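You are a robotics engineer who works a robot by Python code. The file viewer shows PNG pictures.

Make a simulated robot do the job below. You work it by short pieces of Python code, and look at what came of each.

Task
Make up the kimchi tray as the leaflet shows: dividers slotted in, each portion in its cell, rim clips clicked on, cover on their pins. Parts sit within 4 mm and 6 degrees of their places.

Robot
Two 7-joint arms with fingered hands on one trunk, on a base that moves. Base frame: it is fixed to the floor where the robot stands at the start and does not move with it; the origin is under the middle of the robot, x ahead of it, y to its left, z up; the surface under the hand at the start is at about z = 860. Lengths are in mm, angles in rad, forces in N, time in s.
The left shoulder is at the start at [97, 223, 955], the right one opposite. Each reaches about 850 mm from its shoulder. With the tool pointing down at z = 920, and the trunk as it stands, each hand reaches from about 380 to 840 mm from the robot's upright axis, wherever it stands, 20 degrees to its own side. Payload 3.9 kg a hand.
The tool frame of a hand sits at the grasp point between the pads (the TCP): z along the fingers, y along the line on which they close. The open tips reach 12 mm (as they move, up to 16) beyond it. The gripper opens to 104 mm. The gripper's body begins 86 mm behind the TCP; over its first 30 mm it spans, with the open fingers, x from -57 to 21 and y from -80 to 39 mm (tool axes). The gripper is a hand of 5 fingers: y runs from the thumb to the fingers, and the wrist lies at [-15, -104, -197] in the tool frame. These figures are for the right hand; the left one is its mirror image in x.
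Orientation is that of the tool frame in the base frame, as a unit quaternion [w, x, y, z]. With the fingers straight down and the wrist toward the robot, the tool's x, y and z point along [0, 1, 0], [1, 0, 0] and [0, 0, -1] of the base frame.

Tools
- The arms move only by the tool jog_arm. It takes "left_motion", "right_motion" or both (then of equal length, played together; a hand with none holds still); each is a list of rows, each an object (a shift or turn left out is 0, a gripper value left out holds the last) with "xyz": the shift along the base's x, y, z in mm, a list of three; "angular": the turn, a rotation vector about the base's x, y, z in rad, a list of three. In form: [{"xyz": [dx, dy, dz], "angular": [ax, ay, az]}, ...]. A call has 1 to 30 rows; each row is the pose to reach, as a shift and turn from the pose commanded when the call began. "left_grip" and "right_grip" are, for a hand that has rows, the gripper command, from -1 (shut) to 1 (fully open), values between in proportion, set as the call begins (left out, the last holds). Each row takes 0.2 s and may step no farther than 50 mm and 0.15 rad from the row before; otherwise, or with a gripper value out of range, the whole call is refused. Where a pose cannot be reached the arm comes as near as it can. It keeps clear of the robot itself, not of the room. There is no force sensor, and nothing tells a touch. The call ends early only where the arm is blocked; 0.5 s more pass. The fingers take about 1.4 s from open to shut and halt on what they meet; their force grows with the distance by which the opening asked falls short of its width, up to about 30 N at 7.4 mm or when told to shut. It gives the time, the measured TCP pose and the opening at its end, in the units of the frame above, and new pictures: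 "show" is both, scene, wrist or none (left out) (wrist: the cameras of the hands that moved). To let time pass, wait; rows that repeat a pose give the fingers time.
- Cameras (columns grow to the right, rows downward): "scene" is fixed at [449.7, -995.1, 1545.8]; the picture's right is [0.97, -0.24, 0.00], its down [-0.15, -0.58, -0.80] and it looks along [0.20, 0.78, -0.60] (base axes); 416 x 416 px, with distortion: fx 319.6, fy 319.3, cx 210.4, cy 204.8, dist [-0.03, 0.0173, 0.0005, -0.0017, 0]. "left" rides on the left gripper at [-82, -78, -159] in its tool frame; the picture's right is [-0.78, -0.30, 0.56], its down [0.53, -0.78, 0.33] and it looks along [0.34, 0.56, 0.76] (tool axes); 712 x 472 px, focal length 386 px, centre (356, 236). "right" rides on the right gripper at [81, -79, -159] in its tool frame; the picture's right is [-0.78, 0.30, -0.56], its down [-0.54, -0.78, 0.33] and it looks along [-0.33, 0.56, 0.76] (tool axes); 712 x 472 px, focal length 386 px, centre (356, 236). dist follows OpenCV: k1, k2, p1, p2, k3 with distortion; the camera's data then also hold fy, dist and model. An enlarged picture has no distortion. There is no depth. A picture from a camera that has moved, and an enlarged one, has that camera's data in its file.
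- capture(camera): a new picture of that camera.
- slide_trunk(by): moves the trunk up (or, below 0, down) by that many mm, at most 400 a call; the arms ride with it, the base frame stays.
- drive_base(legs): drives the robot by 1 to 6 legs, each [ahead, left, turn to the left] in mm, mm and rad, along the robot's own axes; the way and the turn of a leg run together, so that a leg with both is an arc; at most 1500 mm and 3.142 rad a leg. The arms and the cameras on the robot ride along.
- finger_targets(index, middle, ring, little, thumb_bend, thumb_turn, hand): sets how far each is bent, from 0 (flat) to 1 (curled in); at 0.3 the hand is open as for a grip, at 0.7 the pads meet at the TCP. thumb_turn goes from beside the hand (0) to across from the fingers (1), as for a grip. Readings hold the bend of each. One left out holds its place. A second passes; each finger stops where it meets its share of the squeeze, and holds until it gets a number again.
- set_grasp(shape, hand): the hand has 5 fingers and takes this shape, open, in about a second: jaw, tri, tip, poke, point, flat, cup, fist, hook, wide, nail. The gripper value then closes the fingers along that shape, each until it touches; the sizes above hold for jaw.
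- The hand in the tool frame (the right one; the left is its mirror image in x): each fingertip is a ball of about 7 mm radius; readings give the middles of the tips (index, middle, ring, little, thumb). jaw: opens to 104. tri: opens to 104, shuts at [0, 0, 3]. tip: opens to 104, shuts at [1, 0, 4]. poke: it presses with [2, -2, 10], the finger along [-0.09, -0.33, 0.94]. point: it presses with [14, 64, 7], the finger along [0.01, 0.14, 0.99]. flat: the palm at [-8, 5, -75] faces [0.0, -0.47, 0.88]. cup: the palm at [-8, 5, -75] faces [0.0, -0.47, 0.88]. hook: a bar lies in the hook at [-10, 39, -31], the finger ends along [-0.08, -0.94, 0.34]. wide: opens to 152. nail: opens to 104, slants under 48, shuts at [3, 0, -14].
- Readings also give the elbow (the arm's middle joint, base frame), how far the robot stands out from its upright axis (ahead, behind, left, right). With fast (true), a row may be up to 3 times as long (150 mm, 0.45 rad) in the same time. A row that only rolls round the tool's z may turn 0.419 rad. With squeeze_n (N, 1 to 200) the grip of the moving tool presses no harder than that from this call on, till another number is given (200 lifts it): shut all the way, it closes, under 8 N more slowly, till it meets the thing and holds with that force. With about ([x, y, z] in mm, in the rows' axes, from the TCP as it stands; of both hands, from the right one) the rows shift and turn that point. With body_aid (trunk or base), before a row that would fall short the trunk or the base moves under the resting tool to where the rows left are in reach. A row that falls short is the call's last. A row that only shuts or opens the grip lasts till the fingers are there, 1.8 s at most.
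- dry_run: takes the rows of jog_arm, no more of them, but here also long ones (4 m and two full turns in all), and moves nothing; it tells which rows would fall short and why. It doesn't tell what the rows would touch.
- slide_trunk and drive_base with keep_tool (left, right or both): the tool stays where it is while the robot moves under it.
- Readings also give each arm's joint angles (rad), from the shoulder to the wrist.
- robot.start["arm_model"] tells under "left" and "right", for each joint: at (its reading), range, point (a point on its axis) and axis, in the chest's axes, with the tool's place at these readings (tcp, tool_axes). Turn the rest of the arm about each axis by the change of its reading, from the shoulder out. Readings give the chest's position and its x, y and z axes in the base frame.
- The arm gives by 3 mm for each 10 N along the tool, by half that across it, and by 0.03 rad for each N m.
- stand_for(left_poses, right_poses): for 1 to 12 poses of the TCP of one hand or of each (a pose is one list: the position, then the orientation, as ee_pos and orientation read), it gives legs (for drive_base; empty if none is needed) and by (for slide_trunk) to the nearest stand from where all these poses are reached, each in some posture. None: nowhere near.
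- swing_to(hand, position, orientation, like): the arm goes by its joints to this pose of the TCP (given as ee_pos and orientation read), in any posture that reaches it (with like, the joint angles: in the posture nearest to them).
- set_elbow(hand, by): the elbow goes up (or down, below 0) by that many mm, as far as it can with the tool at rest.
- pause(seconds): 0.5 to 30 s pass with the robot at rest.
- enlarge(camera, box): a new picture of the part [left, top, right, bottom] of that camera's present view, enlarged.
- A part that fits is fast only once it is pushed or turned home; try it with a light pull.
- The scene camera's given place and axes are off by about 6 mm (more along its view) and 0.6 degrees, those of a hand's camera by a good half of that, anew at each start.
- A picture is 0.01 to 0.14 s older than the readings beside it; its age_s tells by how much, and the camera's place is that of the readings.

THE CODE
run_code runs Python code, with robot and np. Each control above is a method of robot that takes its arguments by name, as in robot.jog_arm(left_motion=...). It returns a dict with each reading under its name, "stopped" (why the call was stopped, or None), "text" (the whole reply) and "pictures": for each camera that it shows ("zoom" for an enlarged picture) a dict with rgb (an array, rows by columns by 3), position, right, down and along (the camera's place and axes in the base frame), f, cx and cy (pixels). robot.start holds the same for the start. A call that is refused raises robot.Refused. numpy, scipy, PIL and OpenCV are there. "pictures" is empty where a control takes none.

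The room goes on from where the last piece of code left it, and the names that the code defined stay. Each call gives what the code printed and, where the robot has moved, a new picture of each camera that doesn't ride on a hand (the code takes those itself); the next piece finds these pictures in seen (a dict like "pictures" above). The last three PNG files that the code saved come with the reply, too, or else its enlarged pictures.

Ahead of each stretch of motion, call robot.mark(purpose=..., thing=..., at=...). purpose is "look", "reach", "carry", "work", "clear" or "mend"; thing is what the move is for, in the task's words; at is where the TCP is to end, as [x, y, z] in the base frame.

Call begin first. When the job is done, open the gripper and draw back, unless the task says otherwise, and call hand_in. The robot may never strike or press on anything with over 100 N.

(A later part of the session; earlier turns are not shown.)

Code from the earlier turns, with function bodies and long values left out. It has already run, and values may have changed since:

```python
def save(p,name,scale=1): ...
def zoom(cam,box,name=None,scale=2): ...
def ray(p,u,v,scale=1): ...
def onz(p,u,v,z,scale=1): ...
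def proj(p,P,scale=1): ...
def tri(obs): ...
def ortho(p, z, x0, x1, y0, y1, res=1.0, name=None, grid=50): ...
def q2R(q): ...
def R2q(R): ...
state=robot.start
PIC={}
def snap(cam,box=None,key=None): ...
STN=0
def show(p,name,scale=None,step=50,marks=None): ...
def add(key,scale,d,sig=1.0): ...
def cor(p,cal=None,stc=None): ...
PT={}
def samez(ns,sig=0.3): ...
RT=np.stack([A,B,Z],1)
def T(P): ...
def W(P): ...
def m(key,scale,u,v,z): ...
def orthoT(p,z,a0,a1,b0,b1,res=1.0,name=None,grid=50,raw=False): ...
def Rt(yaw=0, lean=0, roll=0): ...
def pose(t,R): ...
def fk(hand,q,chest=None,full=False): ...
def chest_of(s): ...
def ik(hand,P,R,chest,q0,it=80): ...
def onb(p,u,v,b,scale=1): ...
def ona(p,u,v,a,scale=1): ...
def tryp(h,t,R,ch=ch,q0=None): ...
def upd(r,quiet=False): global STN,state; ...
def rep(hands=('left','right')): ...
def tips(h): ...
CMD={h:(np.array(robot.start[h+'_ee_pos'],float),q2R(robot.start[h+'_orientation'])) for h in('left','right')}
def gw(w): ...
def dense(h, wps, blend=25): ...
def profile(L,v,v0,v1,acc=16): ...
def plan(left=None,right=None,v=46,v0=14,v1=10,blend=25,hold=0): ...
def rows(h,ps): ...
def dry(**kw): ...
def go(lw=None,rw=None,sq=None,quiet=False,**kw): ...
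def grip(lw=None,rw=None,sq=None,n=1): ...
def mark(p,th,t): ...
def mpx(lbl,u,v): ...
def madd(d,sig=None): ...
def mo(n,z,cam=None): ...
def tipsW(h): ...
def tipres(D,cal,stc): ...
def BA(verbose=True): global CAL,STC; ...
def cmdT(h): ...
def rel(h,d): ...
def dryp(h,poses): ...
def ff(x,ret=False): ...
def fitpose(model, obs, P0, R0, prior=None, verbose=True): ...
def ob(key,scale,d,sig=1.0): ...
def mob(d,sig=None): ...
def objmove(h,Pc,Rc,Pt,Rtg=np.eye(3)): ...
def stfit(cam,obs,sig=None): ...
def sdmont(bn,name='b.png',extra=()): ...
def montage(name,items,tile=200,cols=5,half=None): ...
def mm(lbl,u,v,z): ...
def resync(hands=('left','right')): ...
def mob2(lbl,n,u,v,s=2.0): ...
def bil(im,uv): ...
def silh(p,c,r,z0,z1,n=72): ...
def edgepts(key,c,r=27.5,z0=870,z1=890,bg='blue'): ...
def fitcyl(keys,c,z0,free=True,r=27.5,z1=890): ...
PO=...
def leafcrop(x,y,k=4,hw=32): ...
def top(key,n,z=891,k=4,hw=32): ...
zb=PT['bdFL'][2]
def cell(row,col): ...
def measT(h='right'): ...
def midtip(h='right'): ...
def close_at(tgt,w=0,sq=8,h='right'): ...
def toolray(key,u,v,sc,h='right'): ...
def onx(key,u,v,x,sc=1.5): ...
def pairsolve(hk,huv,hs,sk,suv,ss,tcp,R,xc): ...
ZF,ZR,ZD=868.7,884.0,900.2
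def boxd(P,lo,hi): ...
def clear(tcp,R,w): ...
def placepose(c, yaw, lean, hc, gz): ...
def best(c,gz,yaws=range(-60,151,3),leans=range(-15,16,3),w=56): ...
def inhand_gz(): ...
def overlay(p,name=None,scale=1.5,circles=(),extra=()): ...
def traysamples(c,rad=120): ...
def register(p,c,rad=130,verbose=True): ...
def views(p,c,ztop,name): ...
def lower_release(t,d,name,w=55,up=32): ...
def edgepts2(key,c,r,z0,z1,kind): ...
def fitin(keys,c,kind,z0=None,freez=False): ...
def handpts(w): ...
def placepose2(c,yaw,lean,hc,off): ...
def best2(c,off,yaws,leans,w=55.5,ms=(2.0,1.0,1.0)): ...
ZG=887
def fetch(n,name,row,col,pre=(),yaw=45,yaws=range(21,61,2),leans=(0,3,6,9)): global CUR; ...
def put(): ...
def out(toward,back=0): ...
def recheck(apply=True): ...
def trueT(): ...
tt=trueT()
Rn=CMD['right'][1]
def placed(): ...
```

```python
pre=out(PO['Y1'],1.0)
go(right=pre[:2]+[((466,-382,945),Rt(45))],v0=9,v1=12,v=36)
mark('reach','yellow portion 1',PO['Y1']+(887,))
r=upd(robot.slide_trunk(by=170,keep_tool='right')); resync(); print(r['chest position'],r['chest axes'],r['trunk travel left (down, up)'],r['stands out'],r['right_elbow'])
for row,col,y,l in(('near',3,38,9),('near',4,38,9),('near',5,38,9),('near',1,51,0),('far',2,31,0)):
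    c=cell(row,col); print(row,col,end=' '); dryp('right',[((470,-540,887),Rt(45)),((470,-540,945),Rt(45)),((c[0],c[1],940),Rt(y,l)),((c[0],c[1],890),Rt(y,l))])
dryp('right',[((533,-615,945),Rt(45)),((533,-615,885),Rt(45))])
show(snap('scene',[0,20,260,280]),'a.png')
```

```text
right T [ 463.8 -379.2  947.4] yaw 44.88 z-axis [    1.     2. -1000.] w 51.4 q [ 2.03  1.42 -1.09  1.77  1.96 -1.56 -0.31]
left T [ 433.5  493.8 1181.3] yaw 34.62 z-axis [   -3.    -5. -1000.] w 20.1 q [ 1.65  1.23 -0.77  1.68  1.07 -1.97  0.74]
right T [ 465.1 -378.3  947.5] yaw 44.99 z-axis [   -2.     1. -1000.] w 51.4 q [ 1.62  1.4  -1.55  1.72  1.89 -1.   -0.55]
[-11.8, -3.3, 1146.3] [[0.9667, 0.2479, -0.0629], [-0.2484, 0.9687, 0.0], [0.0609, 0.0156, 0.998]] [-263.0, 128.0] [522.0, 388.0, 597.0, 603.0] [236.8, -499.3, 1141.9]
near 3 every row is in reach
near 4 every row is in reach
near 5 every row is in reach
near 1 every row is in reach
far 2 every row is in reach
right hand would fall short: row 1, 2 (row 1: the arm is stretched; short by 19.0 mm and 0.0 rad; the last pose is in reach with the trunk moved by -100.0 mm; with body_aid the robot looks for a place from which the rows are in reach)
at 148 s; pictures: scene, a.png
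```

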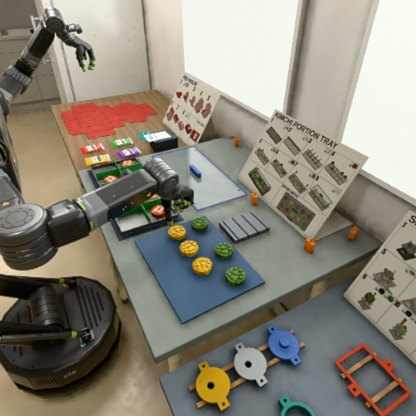

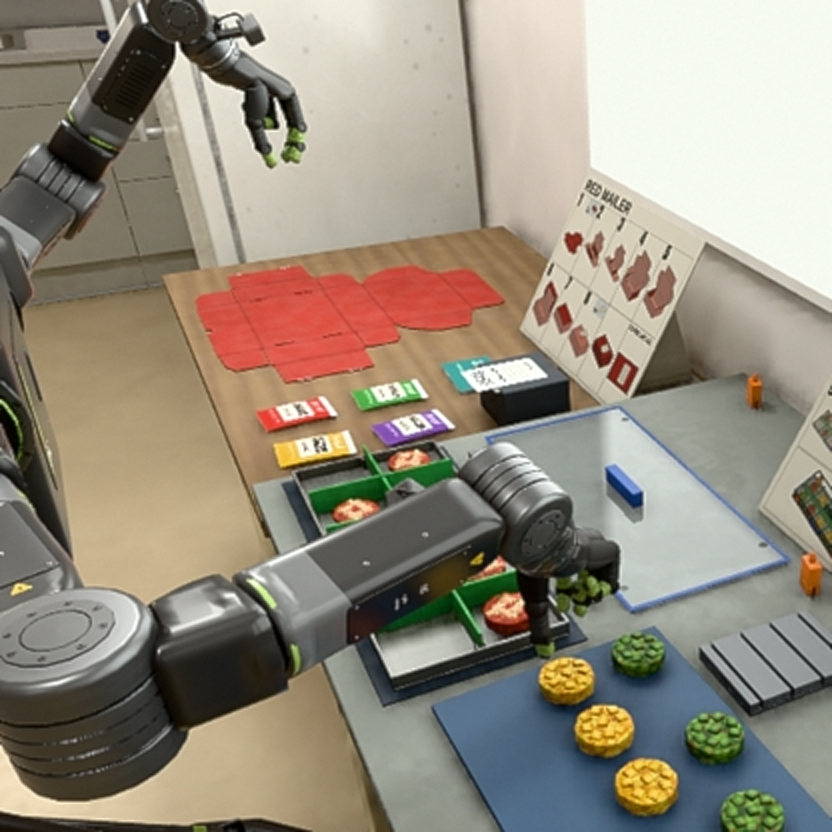

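```python
def fetch(n,name,row,col,pre=(),yaw=45,yaws=range(21,61,2),leans=(0,3,6,9)):
    global CUR
    c=np.array(PO[n]); R=Rt(yaw); yv=(RT.T@R)[:,1]; g=np.r_[c,ZG]+1.5*yv
    gg=g-np.array([-1.0,2.0,2.8])
    wps=[((gg[0],gg[1],928),R,20),(tuple(gg),None)]
    if pre: go(right=list(pre),v0=9,v1=30,v=36,quiet=True)
    mark('reach',name,g)
    go(right=wps,rw=68,v0=24 if pre else 10,v1=6,quiet=True)
    close_at(g,45,7)
    w=state['right_gripper_width']; assert 46.3<w<54,w
    key='pk'+n; snap('right',[230,200,480,420],key)
    mt=measT(); f=fitin([key],mt[:2]-2*yv[:2],n[0],zb); print('in hand',f)
    Rm=RT.T@q2R(state['right_orientation'])
    off=Rm.T@(np.r_[f[0][:2]-2*yv[:2],zb+9.5-mt[2]]); print('offset in tool',off.round(1))
    if abs(off[0])>3 or abs(off[1]+2)>3: print('odd offset'); show(PIC[key],'c.png'); raise RuntimeError('check')
    off0=off.copy(); off=np.array([off[0]*0.5,-3.3,off[2]])
    tg=cell(row,col); o=best2(tg,off,yaws,leans,ms=(2.0,1.0,0.8))[0]; print('plan',o)
    t,Rp=placepose2(tg,o[1],o[2],o[0],off); tt=t-np.array([-1,0.5,2.5])
    mark('carry',name,t)
    go(right=[(rel('right',(0,0,55)),None,25),((tt[0],tt[1],max(940,tt[2]+40)),Rp,22),((tt[0],tt[1],tt[2]+14),None)],v0=10,v1=7)
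    w=state['right_gripper_width']; assert w>45.5,w
    p=snap('right',None,'hv'+n); d=register(p,tg)
    CUR=dict(n=n,name=name,t=t,tg=tg,d=d,off=off,R=Rp)
    pc=measT()-d+(RT.T@q2R(state['right_orientation']))@off
    views(snap('right',[170,190,470,472]),pc,pc[2]+7.5,'a.png')
    print('to go',(t-(measT()-d)).round(1)); recheck(False)
fetch('Y1','yellow portion 1','far',2,leans=(0,))
```

```text
corr [ 0.6  2.4 -0.7]
right T [ 465.8 -380.   886.8] yaw 44.99 z-axis [    0.     0. -1000.] w 48.1 q [ 1.49  1.38 -1.59  1.69  1.89 -0.86 -0.62]
in hand (array([ 0.5, -0. ,  0.1]), [('pkY1', 42)], 0.52)
offset in tool [-0.4 -1.6  8.5]
plan (4.5, 29, 0, [2.8, 1.5, 1.1])
right T [456.9  13.4 906.4] yaw 28.77 z-axis [    4.    -5. -1000.] w 46.6 q [ 1.57  0.47 -1.63  1.96  0.9  -1.19  1.13]
tray seen shifted by [-0.7  2.3  0.1] score 37.1
to go [  0.7   3.  -15.1]
in-hand drift (array([ 1.8, -1.2, 19.6]), [('hzY1', 41)], 0.75) [8.9, 29.9, 3.8] [0.0, -32.7, 3.6]
at 155 s; pictures: scene, a.png
```

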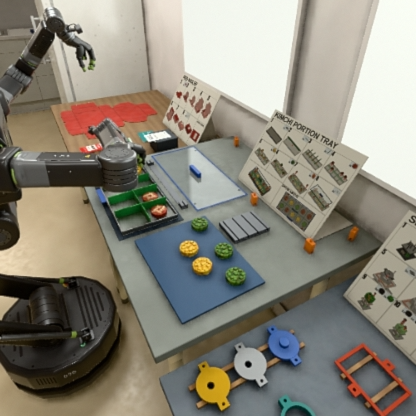

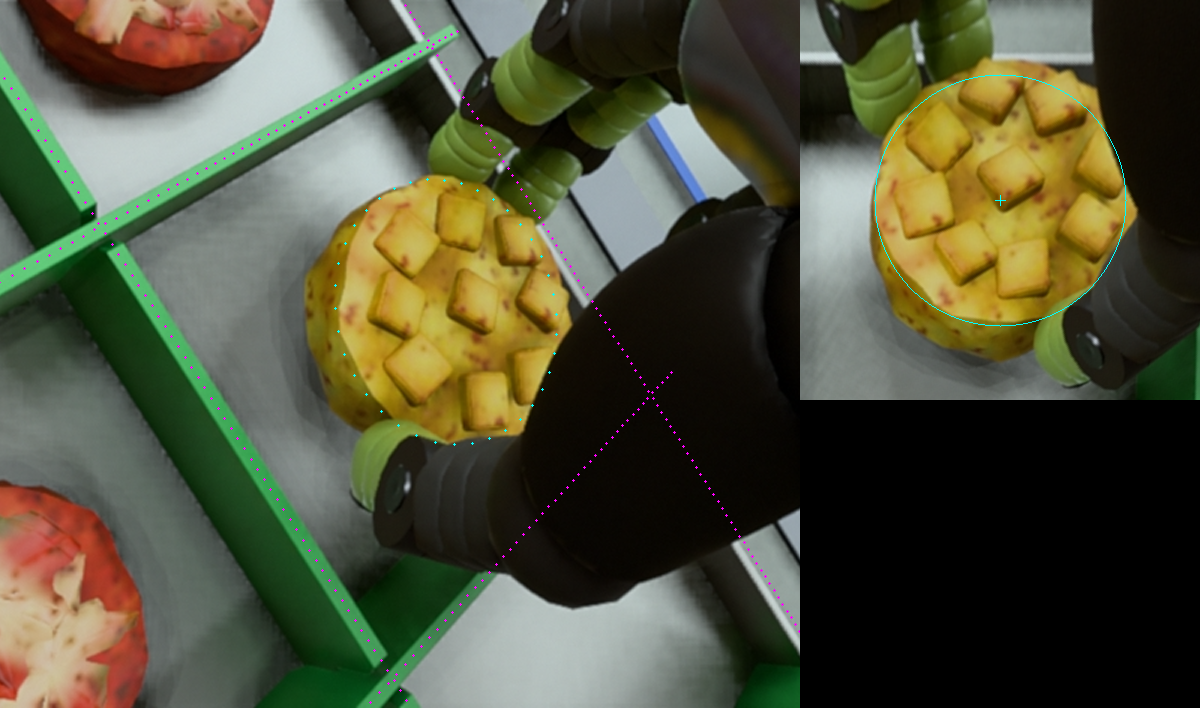

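```python
CUR['t']=CUR['t']-[0.7,-0.8,0]
f=put()
```

```text
move [ -0.    3.8 -15.1]
at [-0.4 -1.1 -1.2]
right T [456.9  16.3 890.5] yaw 28.77 z-axis [    4.    -5. -1000.] w 54.5 q [ 1.54  0.45 -1.65  1.95  0.86 -1.18  1.14]
tray seen shifted by [-0.2  3.4  0.3] score 35.2
placed off by (array([-0.8, -0.8,  0. ]), [('plzY1', 49)], 0.67) [8.8, 33.1, 3.9] [-0.1, -35.9, 3.6]
at 157 s; pictures: scene, b.png
```

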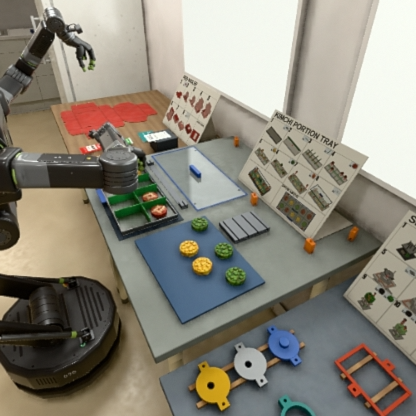

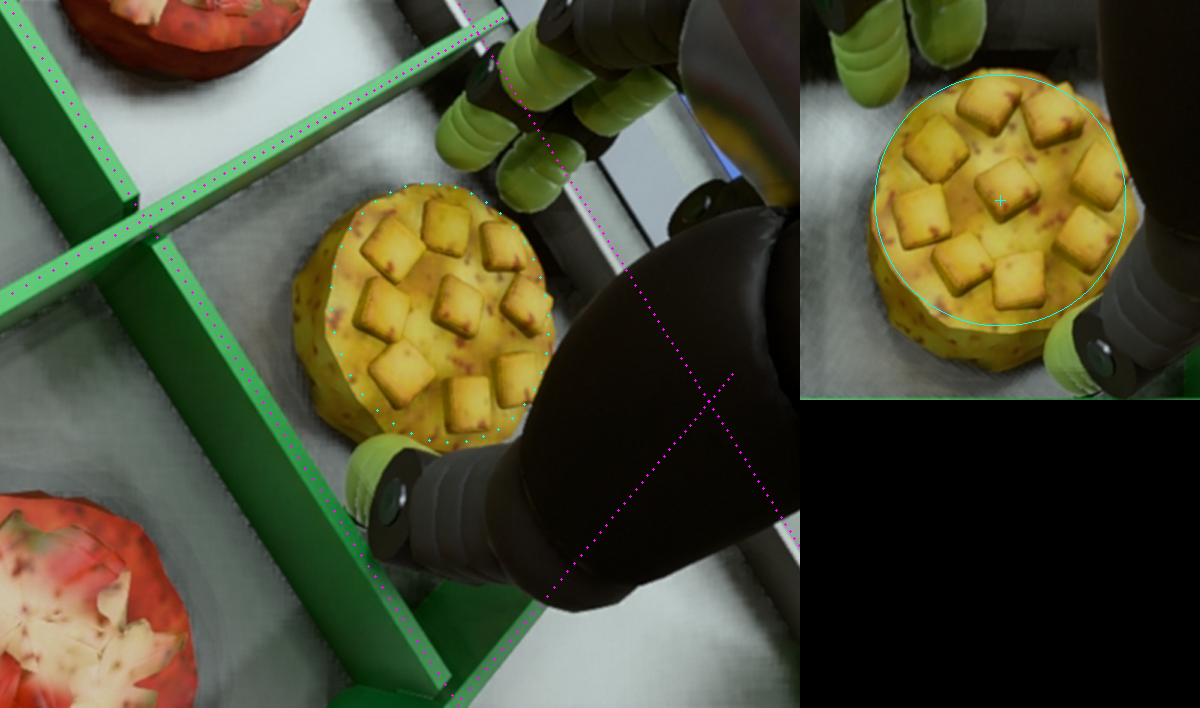

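```python
fetch('Y2','yellow portion 2','near',3,pre=out(PO['Y2']))
```

```text
corr [ 2.2  0.7 -0.9]
right T [ 469.4 -460.2  885. ] yaw 45.10 z-axis [    1.    -3. -1000.] w 50.6 q [ 1.42  1.39 -1.52  1.44  2.06 -0.96 -0.93]
in hand (array([ 0.7, -1.3,  0.1]), [('pkY2', 42)], 0.65)
offset in tool [-1.4 -2.4  6.7]
plan (8.6, 41, 9, [2.1, 1.6, 8.8])
right T [362.  -77.2 908.5] yaw 41.07 z-axis [ 125.  101. -987.] w 47.1 q [ 1.39  0.95 -1.59  2.44  0.67 -1.02  0.98]
tray seen shifted by [-1.   0.7  0.9] score 22.1
to go [  0.1   2.7 -13.6]
in-hand drift (array([ 0.7,  1.5, 22.2]), [('hzY2', 25)], 0.86) [9.2, 29.4, 4.1] [0.3, -33.1, 2.8]
at 167 s; pictures: scene, a.png
```

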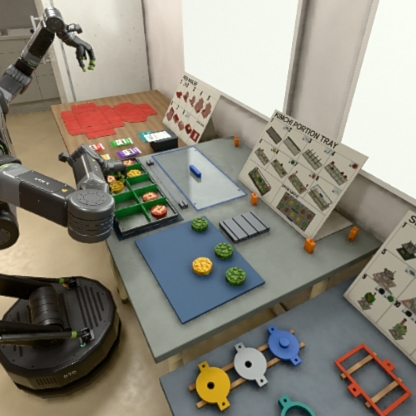

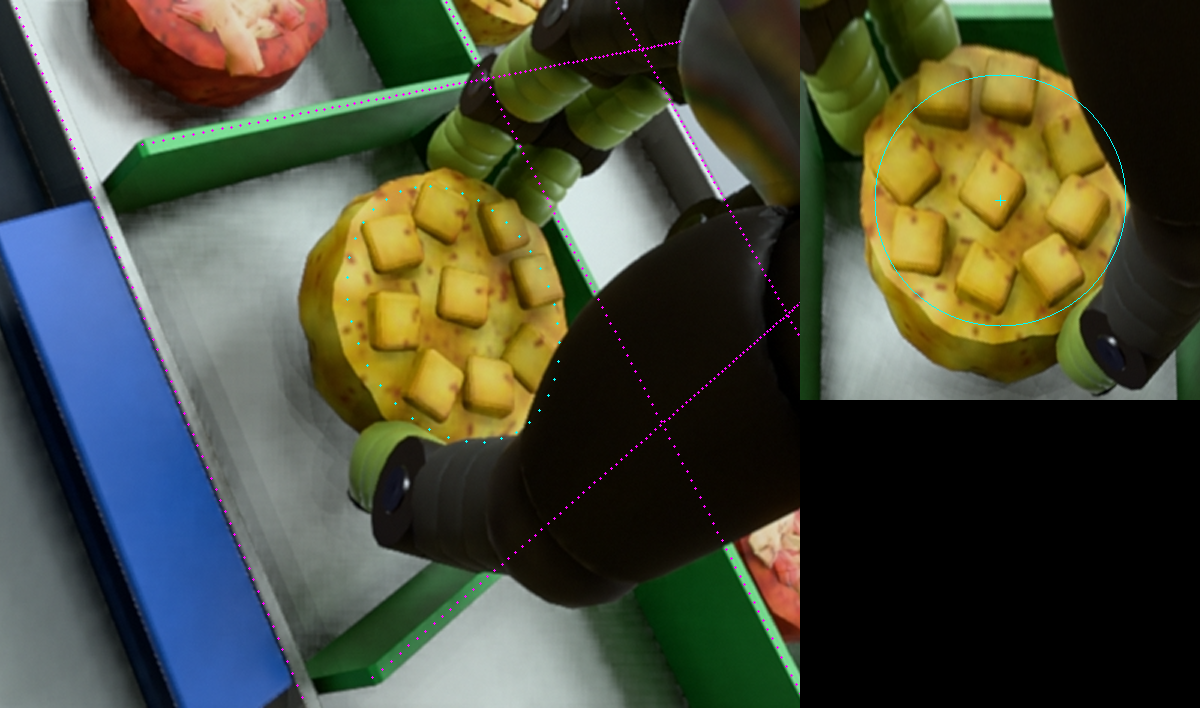

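```python
CUR['t']=CUR['t']-[0.5,1.0,2.0]; print(clear(CUR['t'],CUR['R'],55.5))
f=put()
```

```text
(np.float64(2.2448133683153877), np.float64(1.2682148589156483), np.float64(7.388933265578986))
move [ -0.4   1.7 -15.6]
at [ 1.   1.4 -1.1]
right T [362.5 -74.1 892.1] yaw 41.18 z-axis [ 125.  101. -987.] w 54.1 q [ 1.34  0.94 -1.6   2.43  0.61 -1.    1.  ]
tray seen shifted by [-1.7  0.9  0.1] score 22.6
placed off by (array([0., 2., 0.]), [('plzY2', 52)], 0.51) [9.3, 34.4, 4.5] [-0.3, -36.6, 3.9]
at 170 s; pictures: scene, b.png
```

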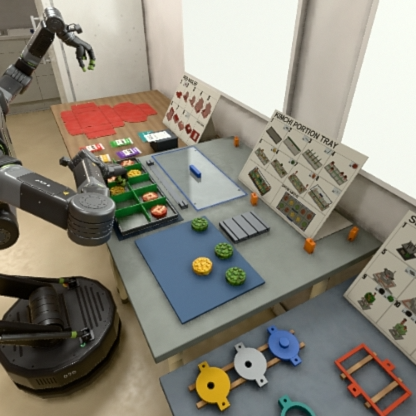

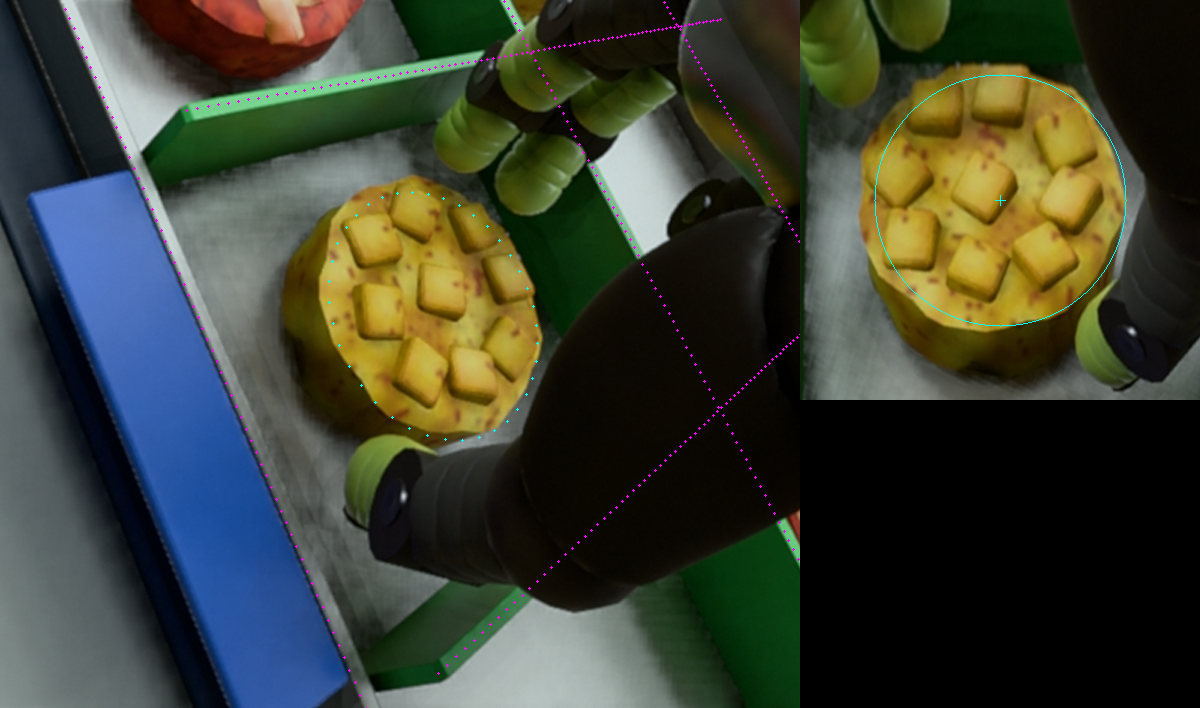

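```python
fetch('Y3','yellow portion 3','near',4,pre=out(PO['Y3']))
```

```text
corr [0.3 0.8 0.6]
right T [ 471.8 -540.4  886.7] yaw 44.74 z-axis [    4.    -0. -1000.] w 49.3 q [ 1.44  1.35 -1.54  1.12  2.2  -1.11 -1.2 ]
in hand (array([ 0.3, -0.3,  0.1]), [('pkY3', 45)], 0.66)
offset in tool [-0.4 -2.   8.4]
plan (7.6, 39, 9, [2.5, 1.3, 8.5])
right T [ 362.8 -164.3  909.9] yaw 38.97 z-axis [ 123.   99. -987.] w 47.3 q [ 1.44  1.3  -1.62  2.46  0.84 -0.79  0.74]
tray seen shifted by [-0.2  1.2  0.9] score 22.0
to go [  0.3   0.2 -14.3]
in-hand drift (array([ 2.9,  0.6, 21.9]), [('hzY3', 26)], 0.69) [9.0, 30.7, 4.1] [-0.1, -31.0, 3.0]
at 179 s; pictures: scene, a.png
```

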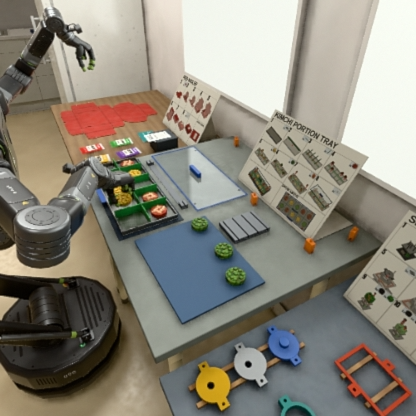

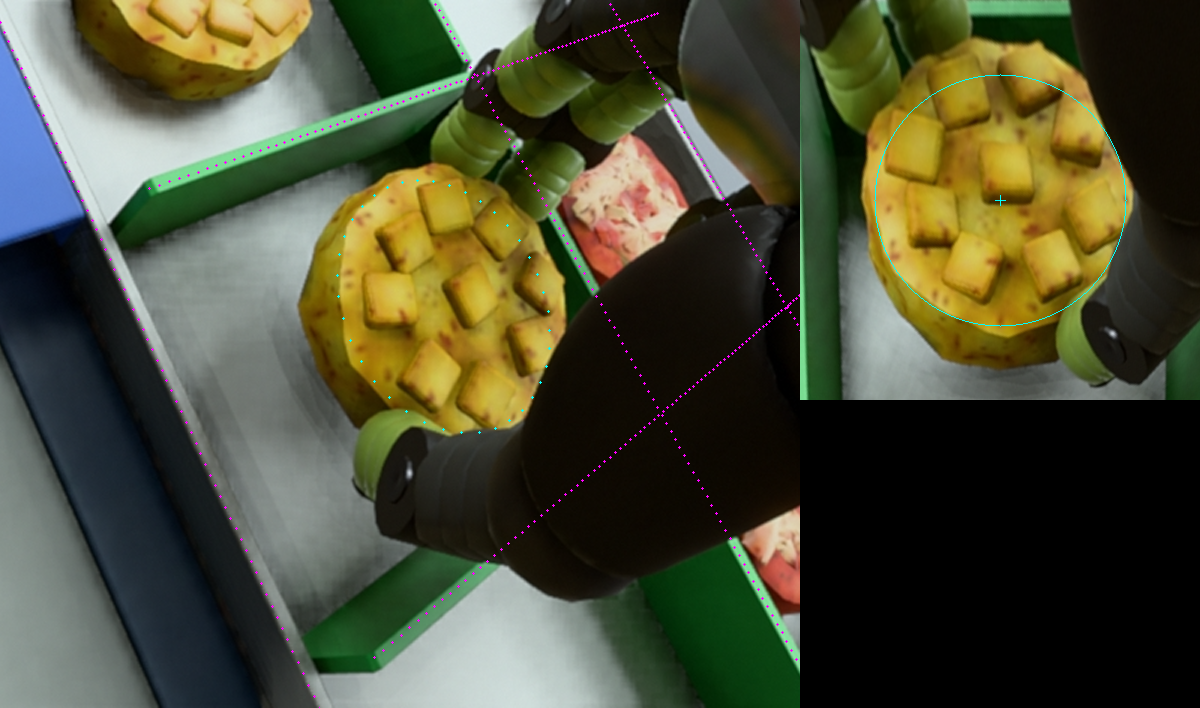

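```python
CUR['t']=CUR['t']-[1.6,0.9,2.3]; print(clear(CUR['t'],CUR['R'],55.5))
f=put()
for n,y in(('G1',45),('G2',30),('G3',10),('G3',20)):
    c=PO[n]; print(n,y,end=' '); dryp('right',[((362,-165,945),Rt(40)),((c[0],c[1],945),Rt(y)),((c[0],c[1],884),Rt(y))])
```

```text
(np.float64(2.4901629121335125), np.float64(1.676324799843929), np.float64(5.935566786635036))
move [ -1.3  -0.7 -16.6]
at [-0.8 -2.2  0. ]
right T [ 360.7 -167.3  893.4] yaw 38.98 z-axis [ 125.  100. -987.] w 54.8 q [ 1.38  1.3  -1.64  2.45  0.76 -0.76  0.76]
tray seen shifted by [-1.1  0.   0.7] score 21.7
placed off by (array([-0.5, -1.5,  0. ]), [('plzY3', 48)], 0.59) [8.8, 35.1, 4.8] [-0.4, -34.7, 3.5]
G1 45 every row is in reach
G2 30 every row is in reach
G3 10 every row is in reach
G3 20 every row is in reach
at 182 s; pictures: scene, b.png
```

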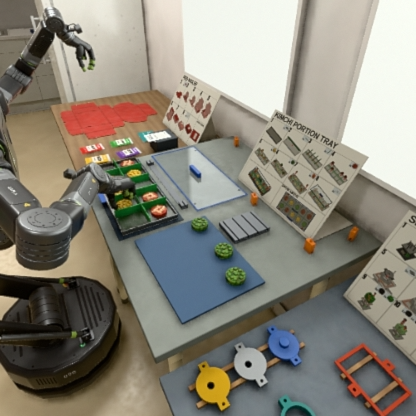

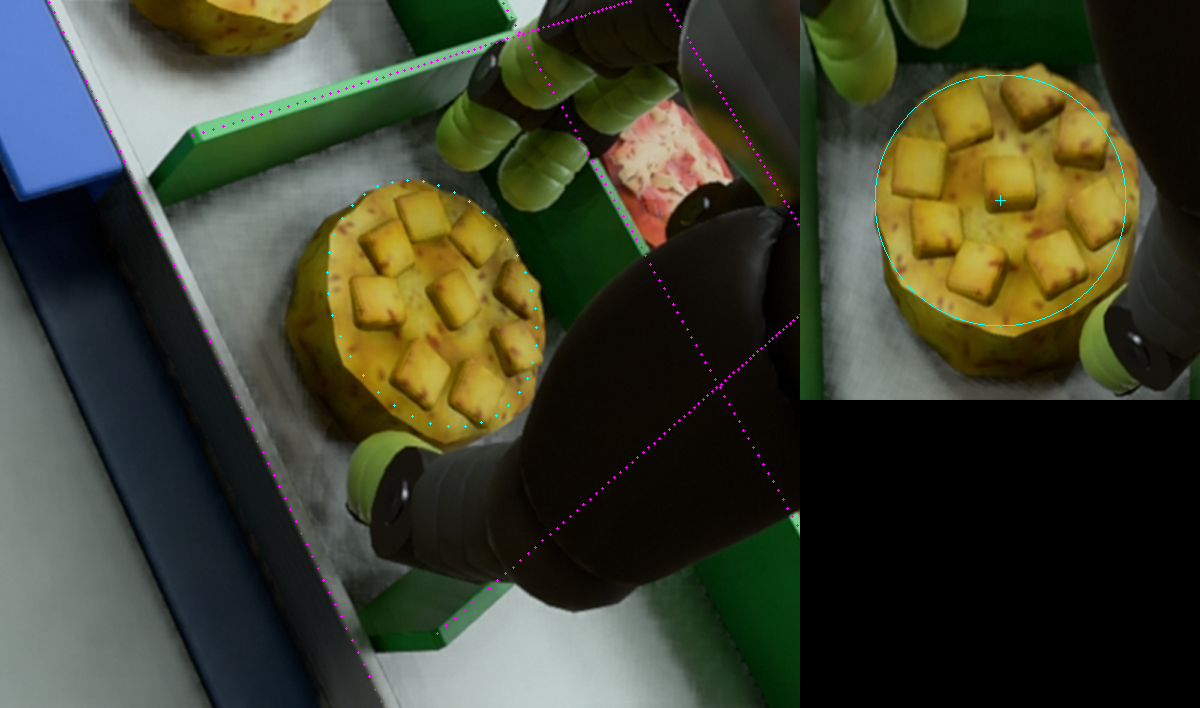

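```python
fetch('G1','green portion 1','near',1,pre=out(PO['G1']),leans=(0,3,6))
```

```text
corr [ 0.1  3.5 -1.1]
right T [ 546.3 -376.7  886. ] yaw 44.99 z-axis [    9.    -0. -1000.] w 48.5 q [ 1.48  1.14 -1.54  1.37  1.94 -0.91 -0.72]
in hand (array([ 1.7, -0.9,  0.1]), [('pkG1', 46)], 1.33)
offset in tool [-1.8 -1.5  7.7]
plan (4.5, 53, 0, [2.6, 2.0, 1.0])
right T [362.1 104.1 904.9] yaw 52.99 z-axis [    6.     4. -1000.] w 47.1 q [ 1.6   0.28 -1.68  2.04  0.95 -1.08  1.01]
tray seen shifted by [0.1 1.5 0.8] score 22.2
to go [  1.2   2.4 -13.6]
in-hand drift (array([ 3.8,  0.3, 18.1]), [('hzG1', 34)], 0.99) [8.7, 30.0, 3.5] [-0.1, -32.0, 2.6]
at 192 s; pictures: scene, a.png
```

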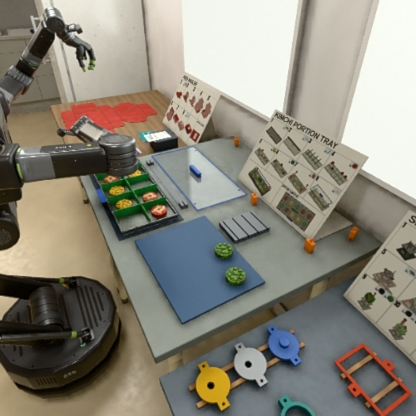

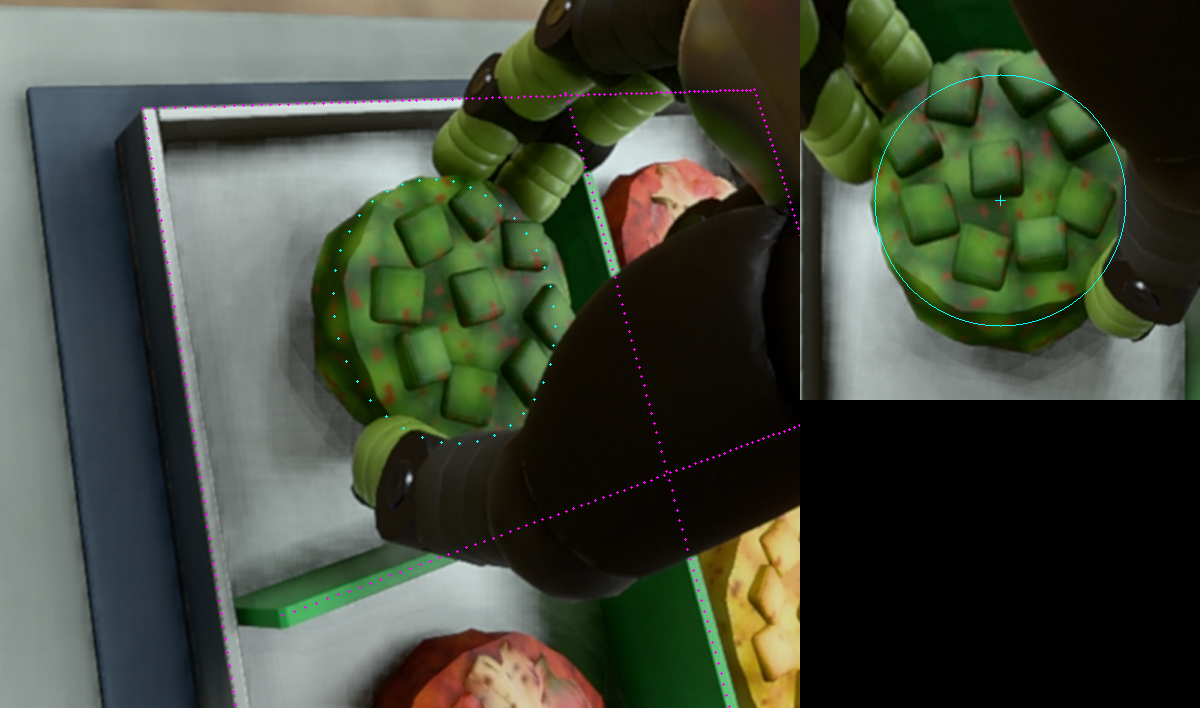

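```python
CUR['t']=CUR['t']-[2.6,-0.3,0]; print(clear(CUR['t'],CUR['R'],55.5))
f=put()
```

```text
(np.float64(2.814847201853082), np.float64(4.5012725142792664), np.float64(0.7209413842097234))
move [ -1.4   2.7 -13.6]
at [-0.4 -0.3  0.1]
right T [360.3 106.6 891.6] yaw 53.22 z-axis [    4.     3. -1000.] w 55.4 q [ 1.57  0.26 -1.7   2.03  0.91 -1.07  1.02]
tray seen shifted by [0.  0.7 0.8] score 20.5
placed off by (array([-0.8, -0.1, -0. ]), [('plzG1', 44)], 0.77) [8.7, 34.6, 3.2] [0.2, -36.2, 3.0]
at 195 s; pictures: scene, b.png
```

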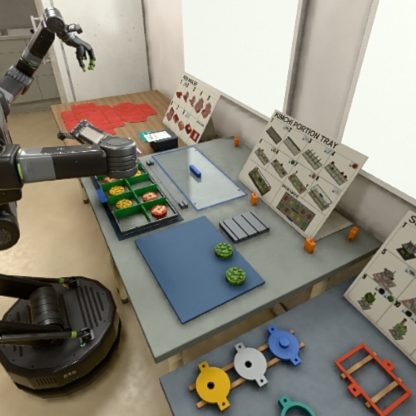

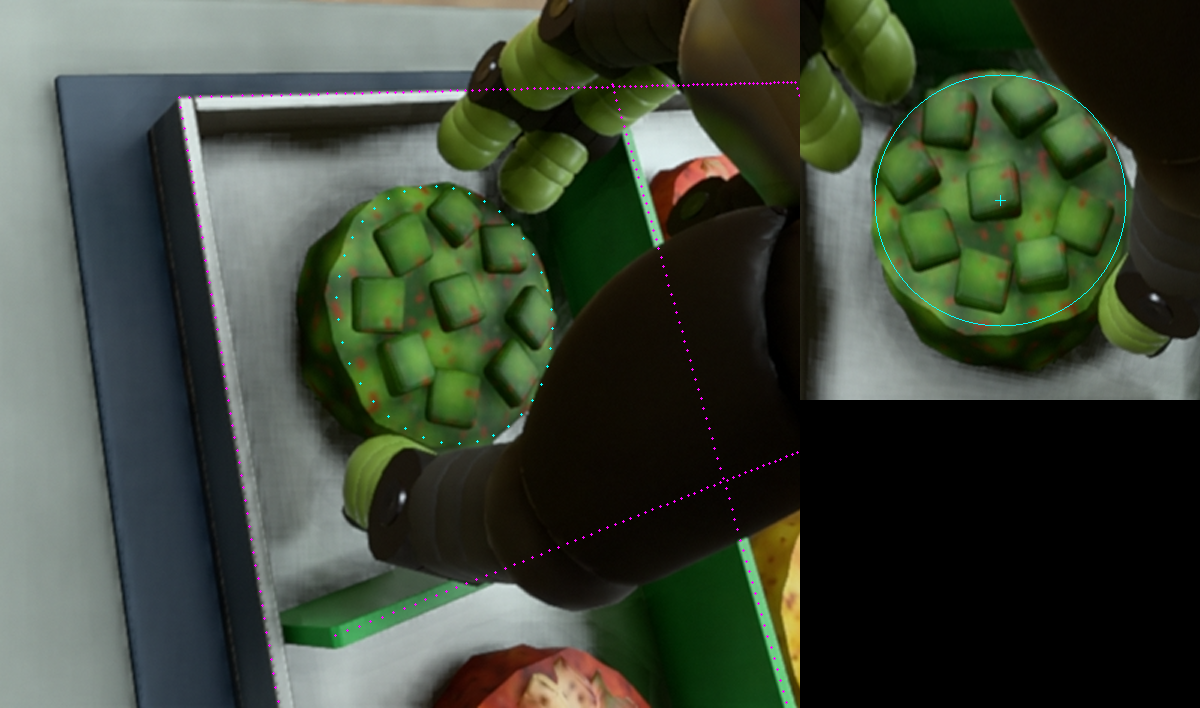

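```python
fetch('G2','green portion 2','far',3,pre=out(PO['G2']),yaw=33,leans=(0,))
```

```text
corr [1.3 4.  0.2]
right T [ 556.4 -513.4  885.1] yaw 32.88 z-axis [    2.    -1. -1000.] w 46.9 q [ 1.49  1.14 -1.56  0.96  2.1  -1.   -0.93]
in hand (array([ 1.2, -1. ,  0.1]), [('pkG2', 46)], 1.25)
offset in tool [-1.5 -1.5  6.8]
plan (7.5, 27, 0, [2.0, 1.2, 1.9])
right T [455.3 -75.3 907.2] yaw 27.28 z-axis [    0.    -3. -1000.] w 46.6 q [ 1.63  0.73 -1.72  2.08  0.94 -1.07  1.06]
tray seen shifted by [-0.5  2.9  0.3] score 34.0
to go [  2.2   3.2 -14.3]
in-hand drift (array([ 1.4,  2.2, 21.8]), [('hzG2', 43)], 0.86) [8.6, 28.5, 4.4] [0.2, -32.7, 3.0]
at 206 s; pictures: scene, a.png
```

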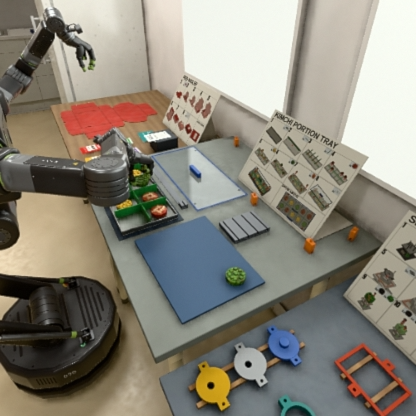

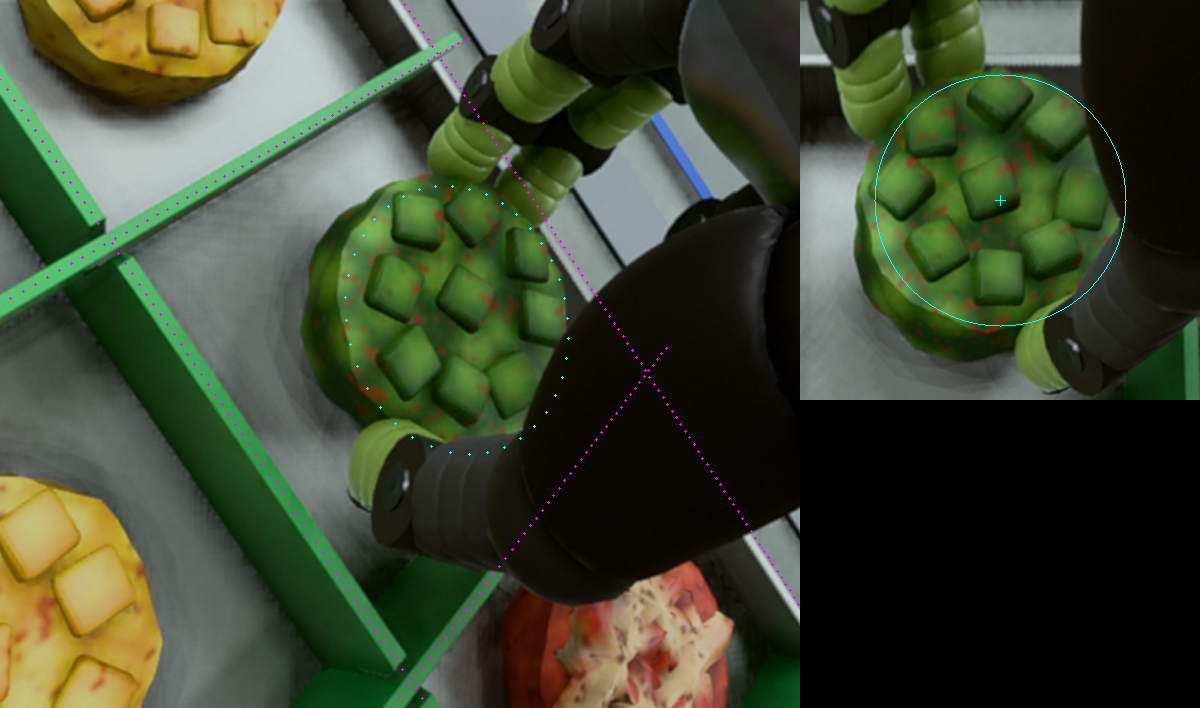

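```python
CUR['t']=CUR['t']-[0.0,1.4,1.0]; print(clear(CUR['t'],CUR['R'],55.5))
f=put()
```

```text
(np.float64(3.3368049468885523), np.float64(0.7891419328706633), np.float64(1.2186896573940054))
move [  2.2   1.8 -15.3]
at [ 1.3 -0.8  0. ]
right T [459.1 -74.4 892.2] yaw 27.28 z-axis [    0.    -3. -1000.] w 55.1 q [ 1.6   0.72 -1.73  2.06  0.9  -1.05  1.07]
tray seen shifted by [0.1 2.4 0.6] score 34.2
placed off by (array([ 0.3, -0.3, -0. ]), [('plzG2', 55)], 0.62) [8.4, 34.2, 3.7] [-0.5, -36.1, 3.3]
at 208 s; pictures: scene, b.png
```

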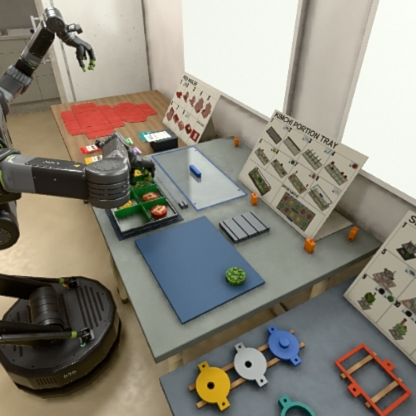

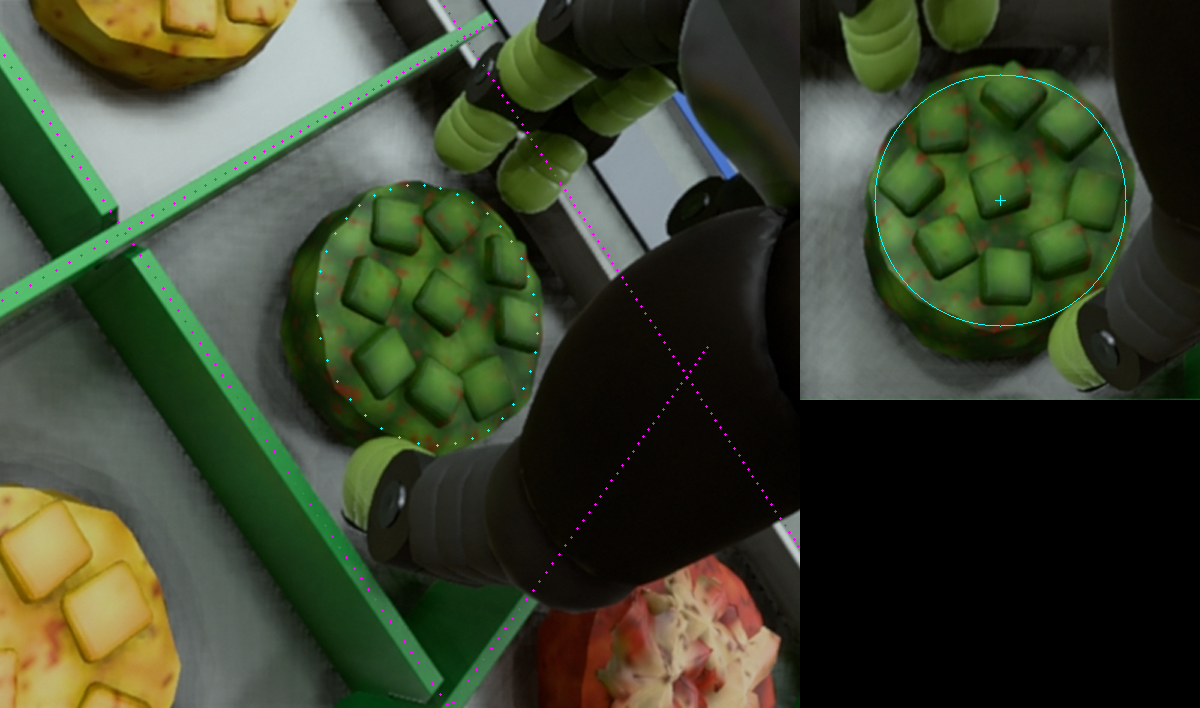

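```python
_ca=close_at
def close_at(*a,**k):
    r=_ca(*a,**k)
    global HOOK
    if HOOK: h=HOOK; HOOK=None; h()
    return r
def hk():
    p=snap('right',None,'rG3'); u,v=proj(cor(p),(PT['pinB']+PT['pinC'])/2-[0,0,20]); show(p,'b.png')
    show(snap('right',[max(u-70,0),max(v-60,0),min(u+70,712),v+60],'rG3z'),'c.png')
HOOK=hk
fetch('G3','green portion 3','near',5,pre=out(PO['G3']),yaw=15)
```

```text
corr [1.  2.8 0.6]
right T [ 534.7 -613.6  885.4] yaw 15.12 z-axis [    6.    -6. -1000.] w 47.2 q [ 1.48  1.19 -1.57  0.78  2.11 -0.95 -0.86]
in hand (array([ 1. , -1.2,  0.1]), [('pkG3', 49)], 1.0)
offset in tool [-1.4 -1.4  7.1]
plan (8.6, 39, 9, [2.9, 1.2, 8.2])
right T [ 361.9 -256.1  910.1] yaw 38.87 z-axis [ 124.   98. -987.] w 46.6 q [ 1.41  1.59 -1.59  2.37  1.25 -0.61  0.21]
tray seen shifted by [-2.  -2.6  0.8] score 27.8
to go [ -0.8  -0.8 -15. ]
in-hand drift (array([-0.5,  0.2, 23.6]), [('hzG3', 29)], 1.14) [9.8, 29.2, 3.6] [0.3, -33.6, 3.3]
at 219 s; pictures: scene, b.png, c.png, a.png
```

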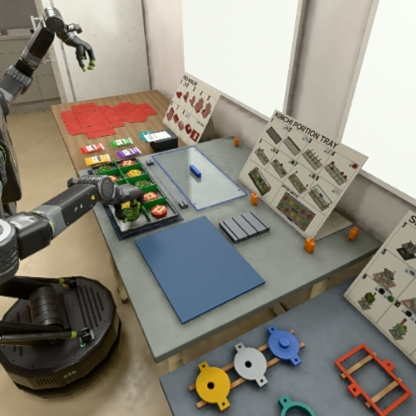

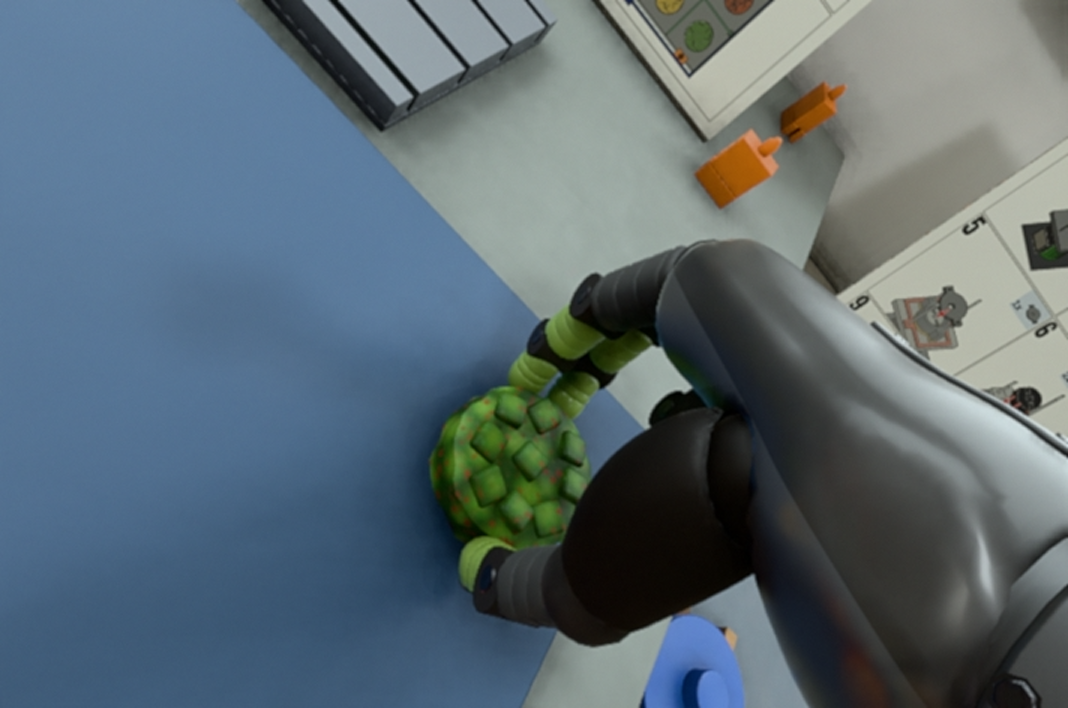

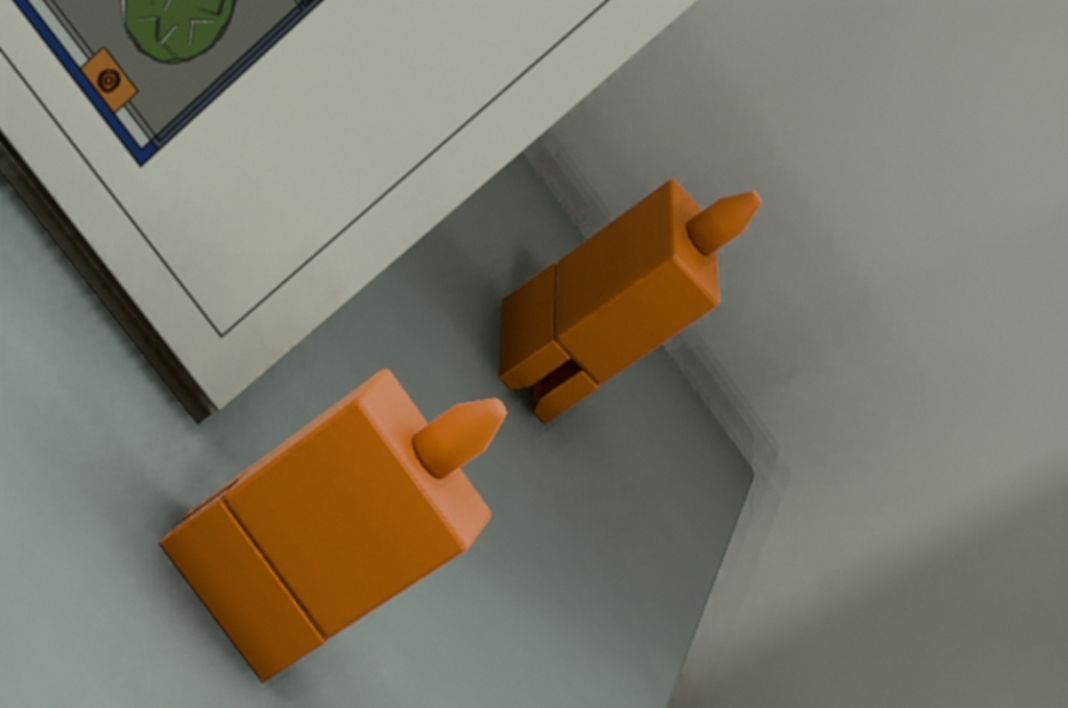

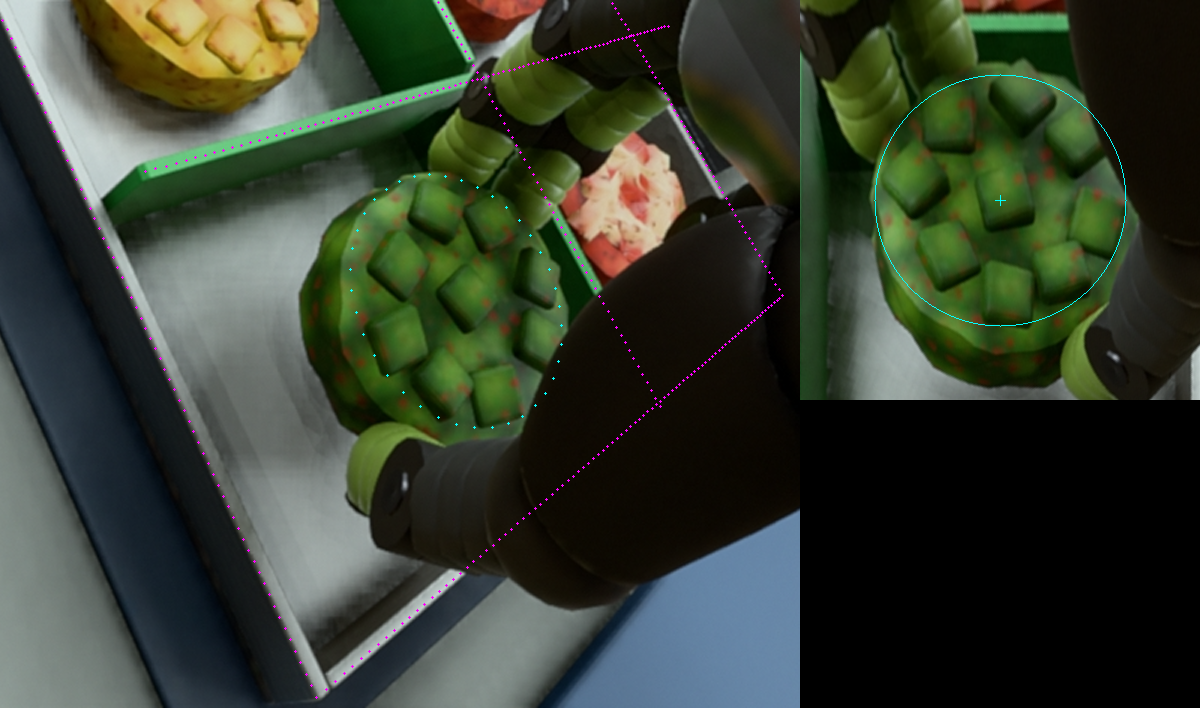

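```python
CUR['t']=CUR['t']+[0.8,-0.3,0]; print(clear(CUR['t'],CUR['R'],55.5))
f=put()
```

```text
(np.float64(3.1425601909975933), np.float64(0.5711005163333329), np.float64(8.890811725507607))
move [  0.   -1.1 -15. ]
at [ 1.   1.2 -0.9]
right T [ 362.9 -256.   894.6] yaw 38.87 z-axis [ 124.   98. -987.] w 55.6 q [ 1.38  1.58 -1.61  2.35  1.2  -0.57  0.22]
tray seen shifted by [-1.8 -1.8  0.3] score 26.2
placed off by (array([-0.3, -2.1, -0. ]), [('plzG3', 53)], 1.11) [8.5, 33.9, 4.1] [-0.1, -36.0, 2.6]
at 221 s; pictures: scene, b.png
```

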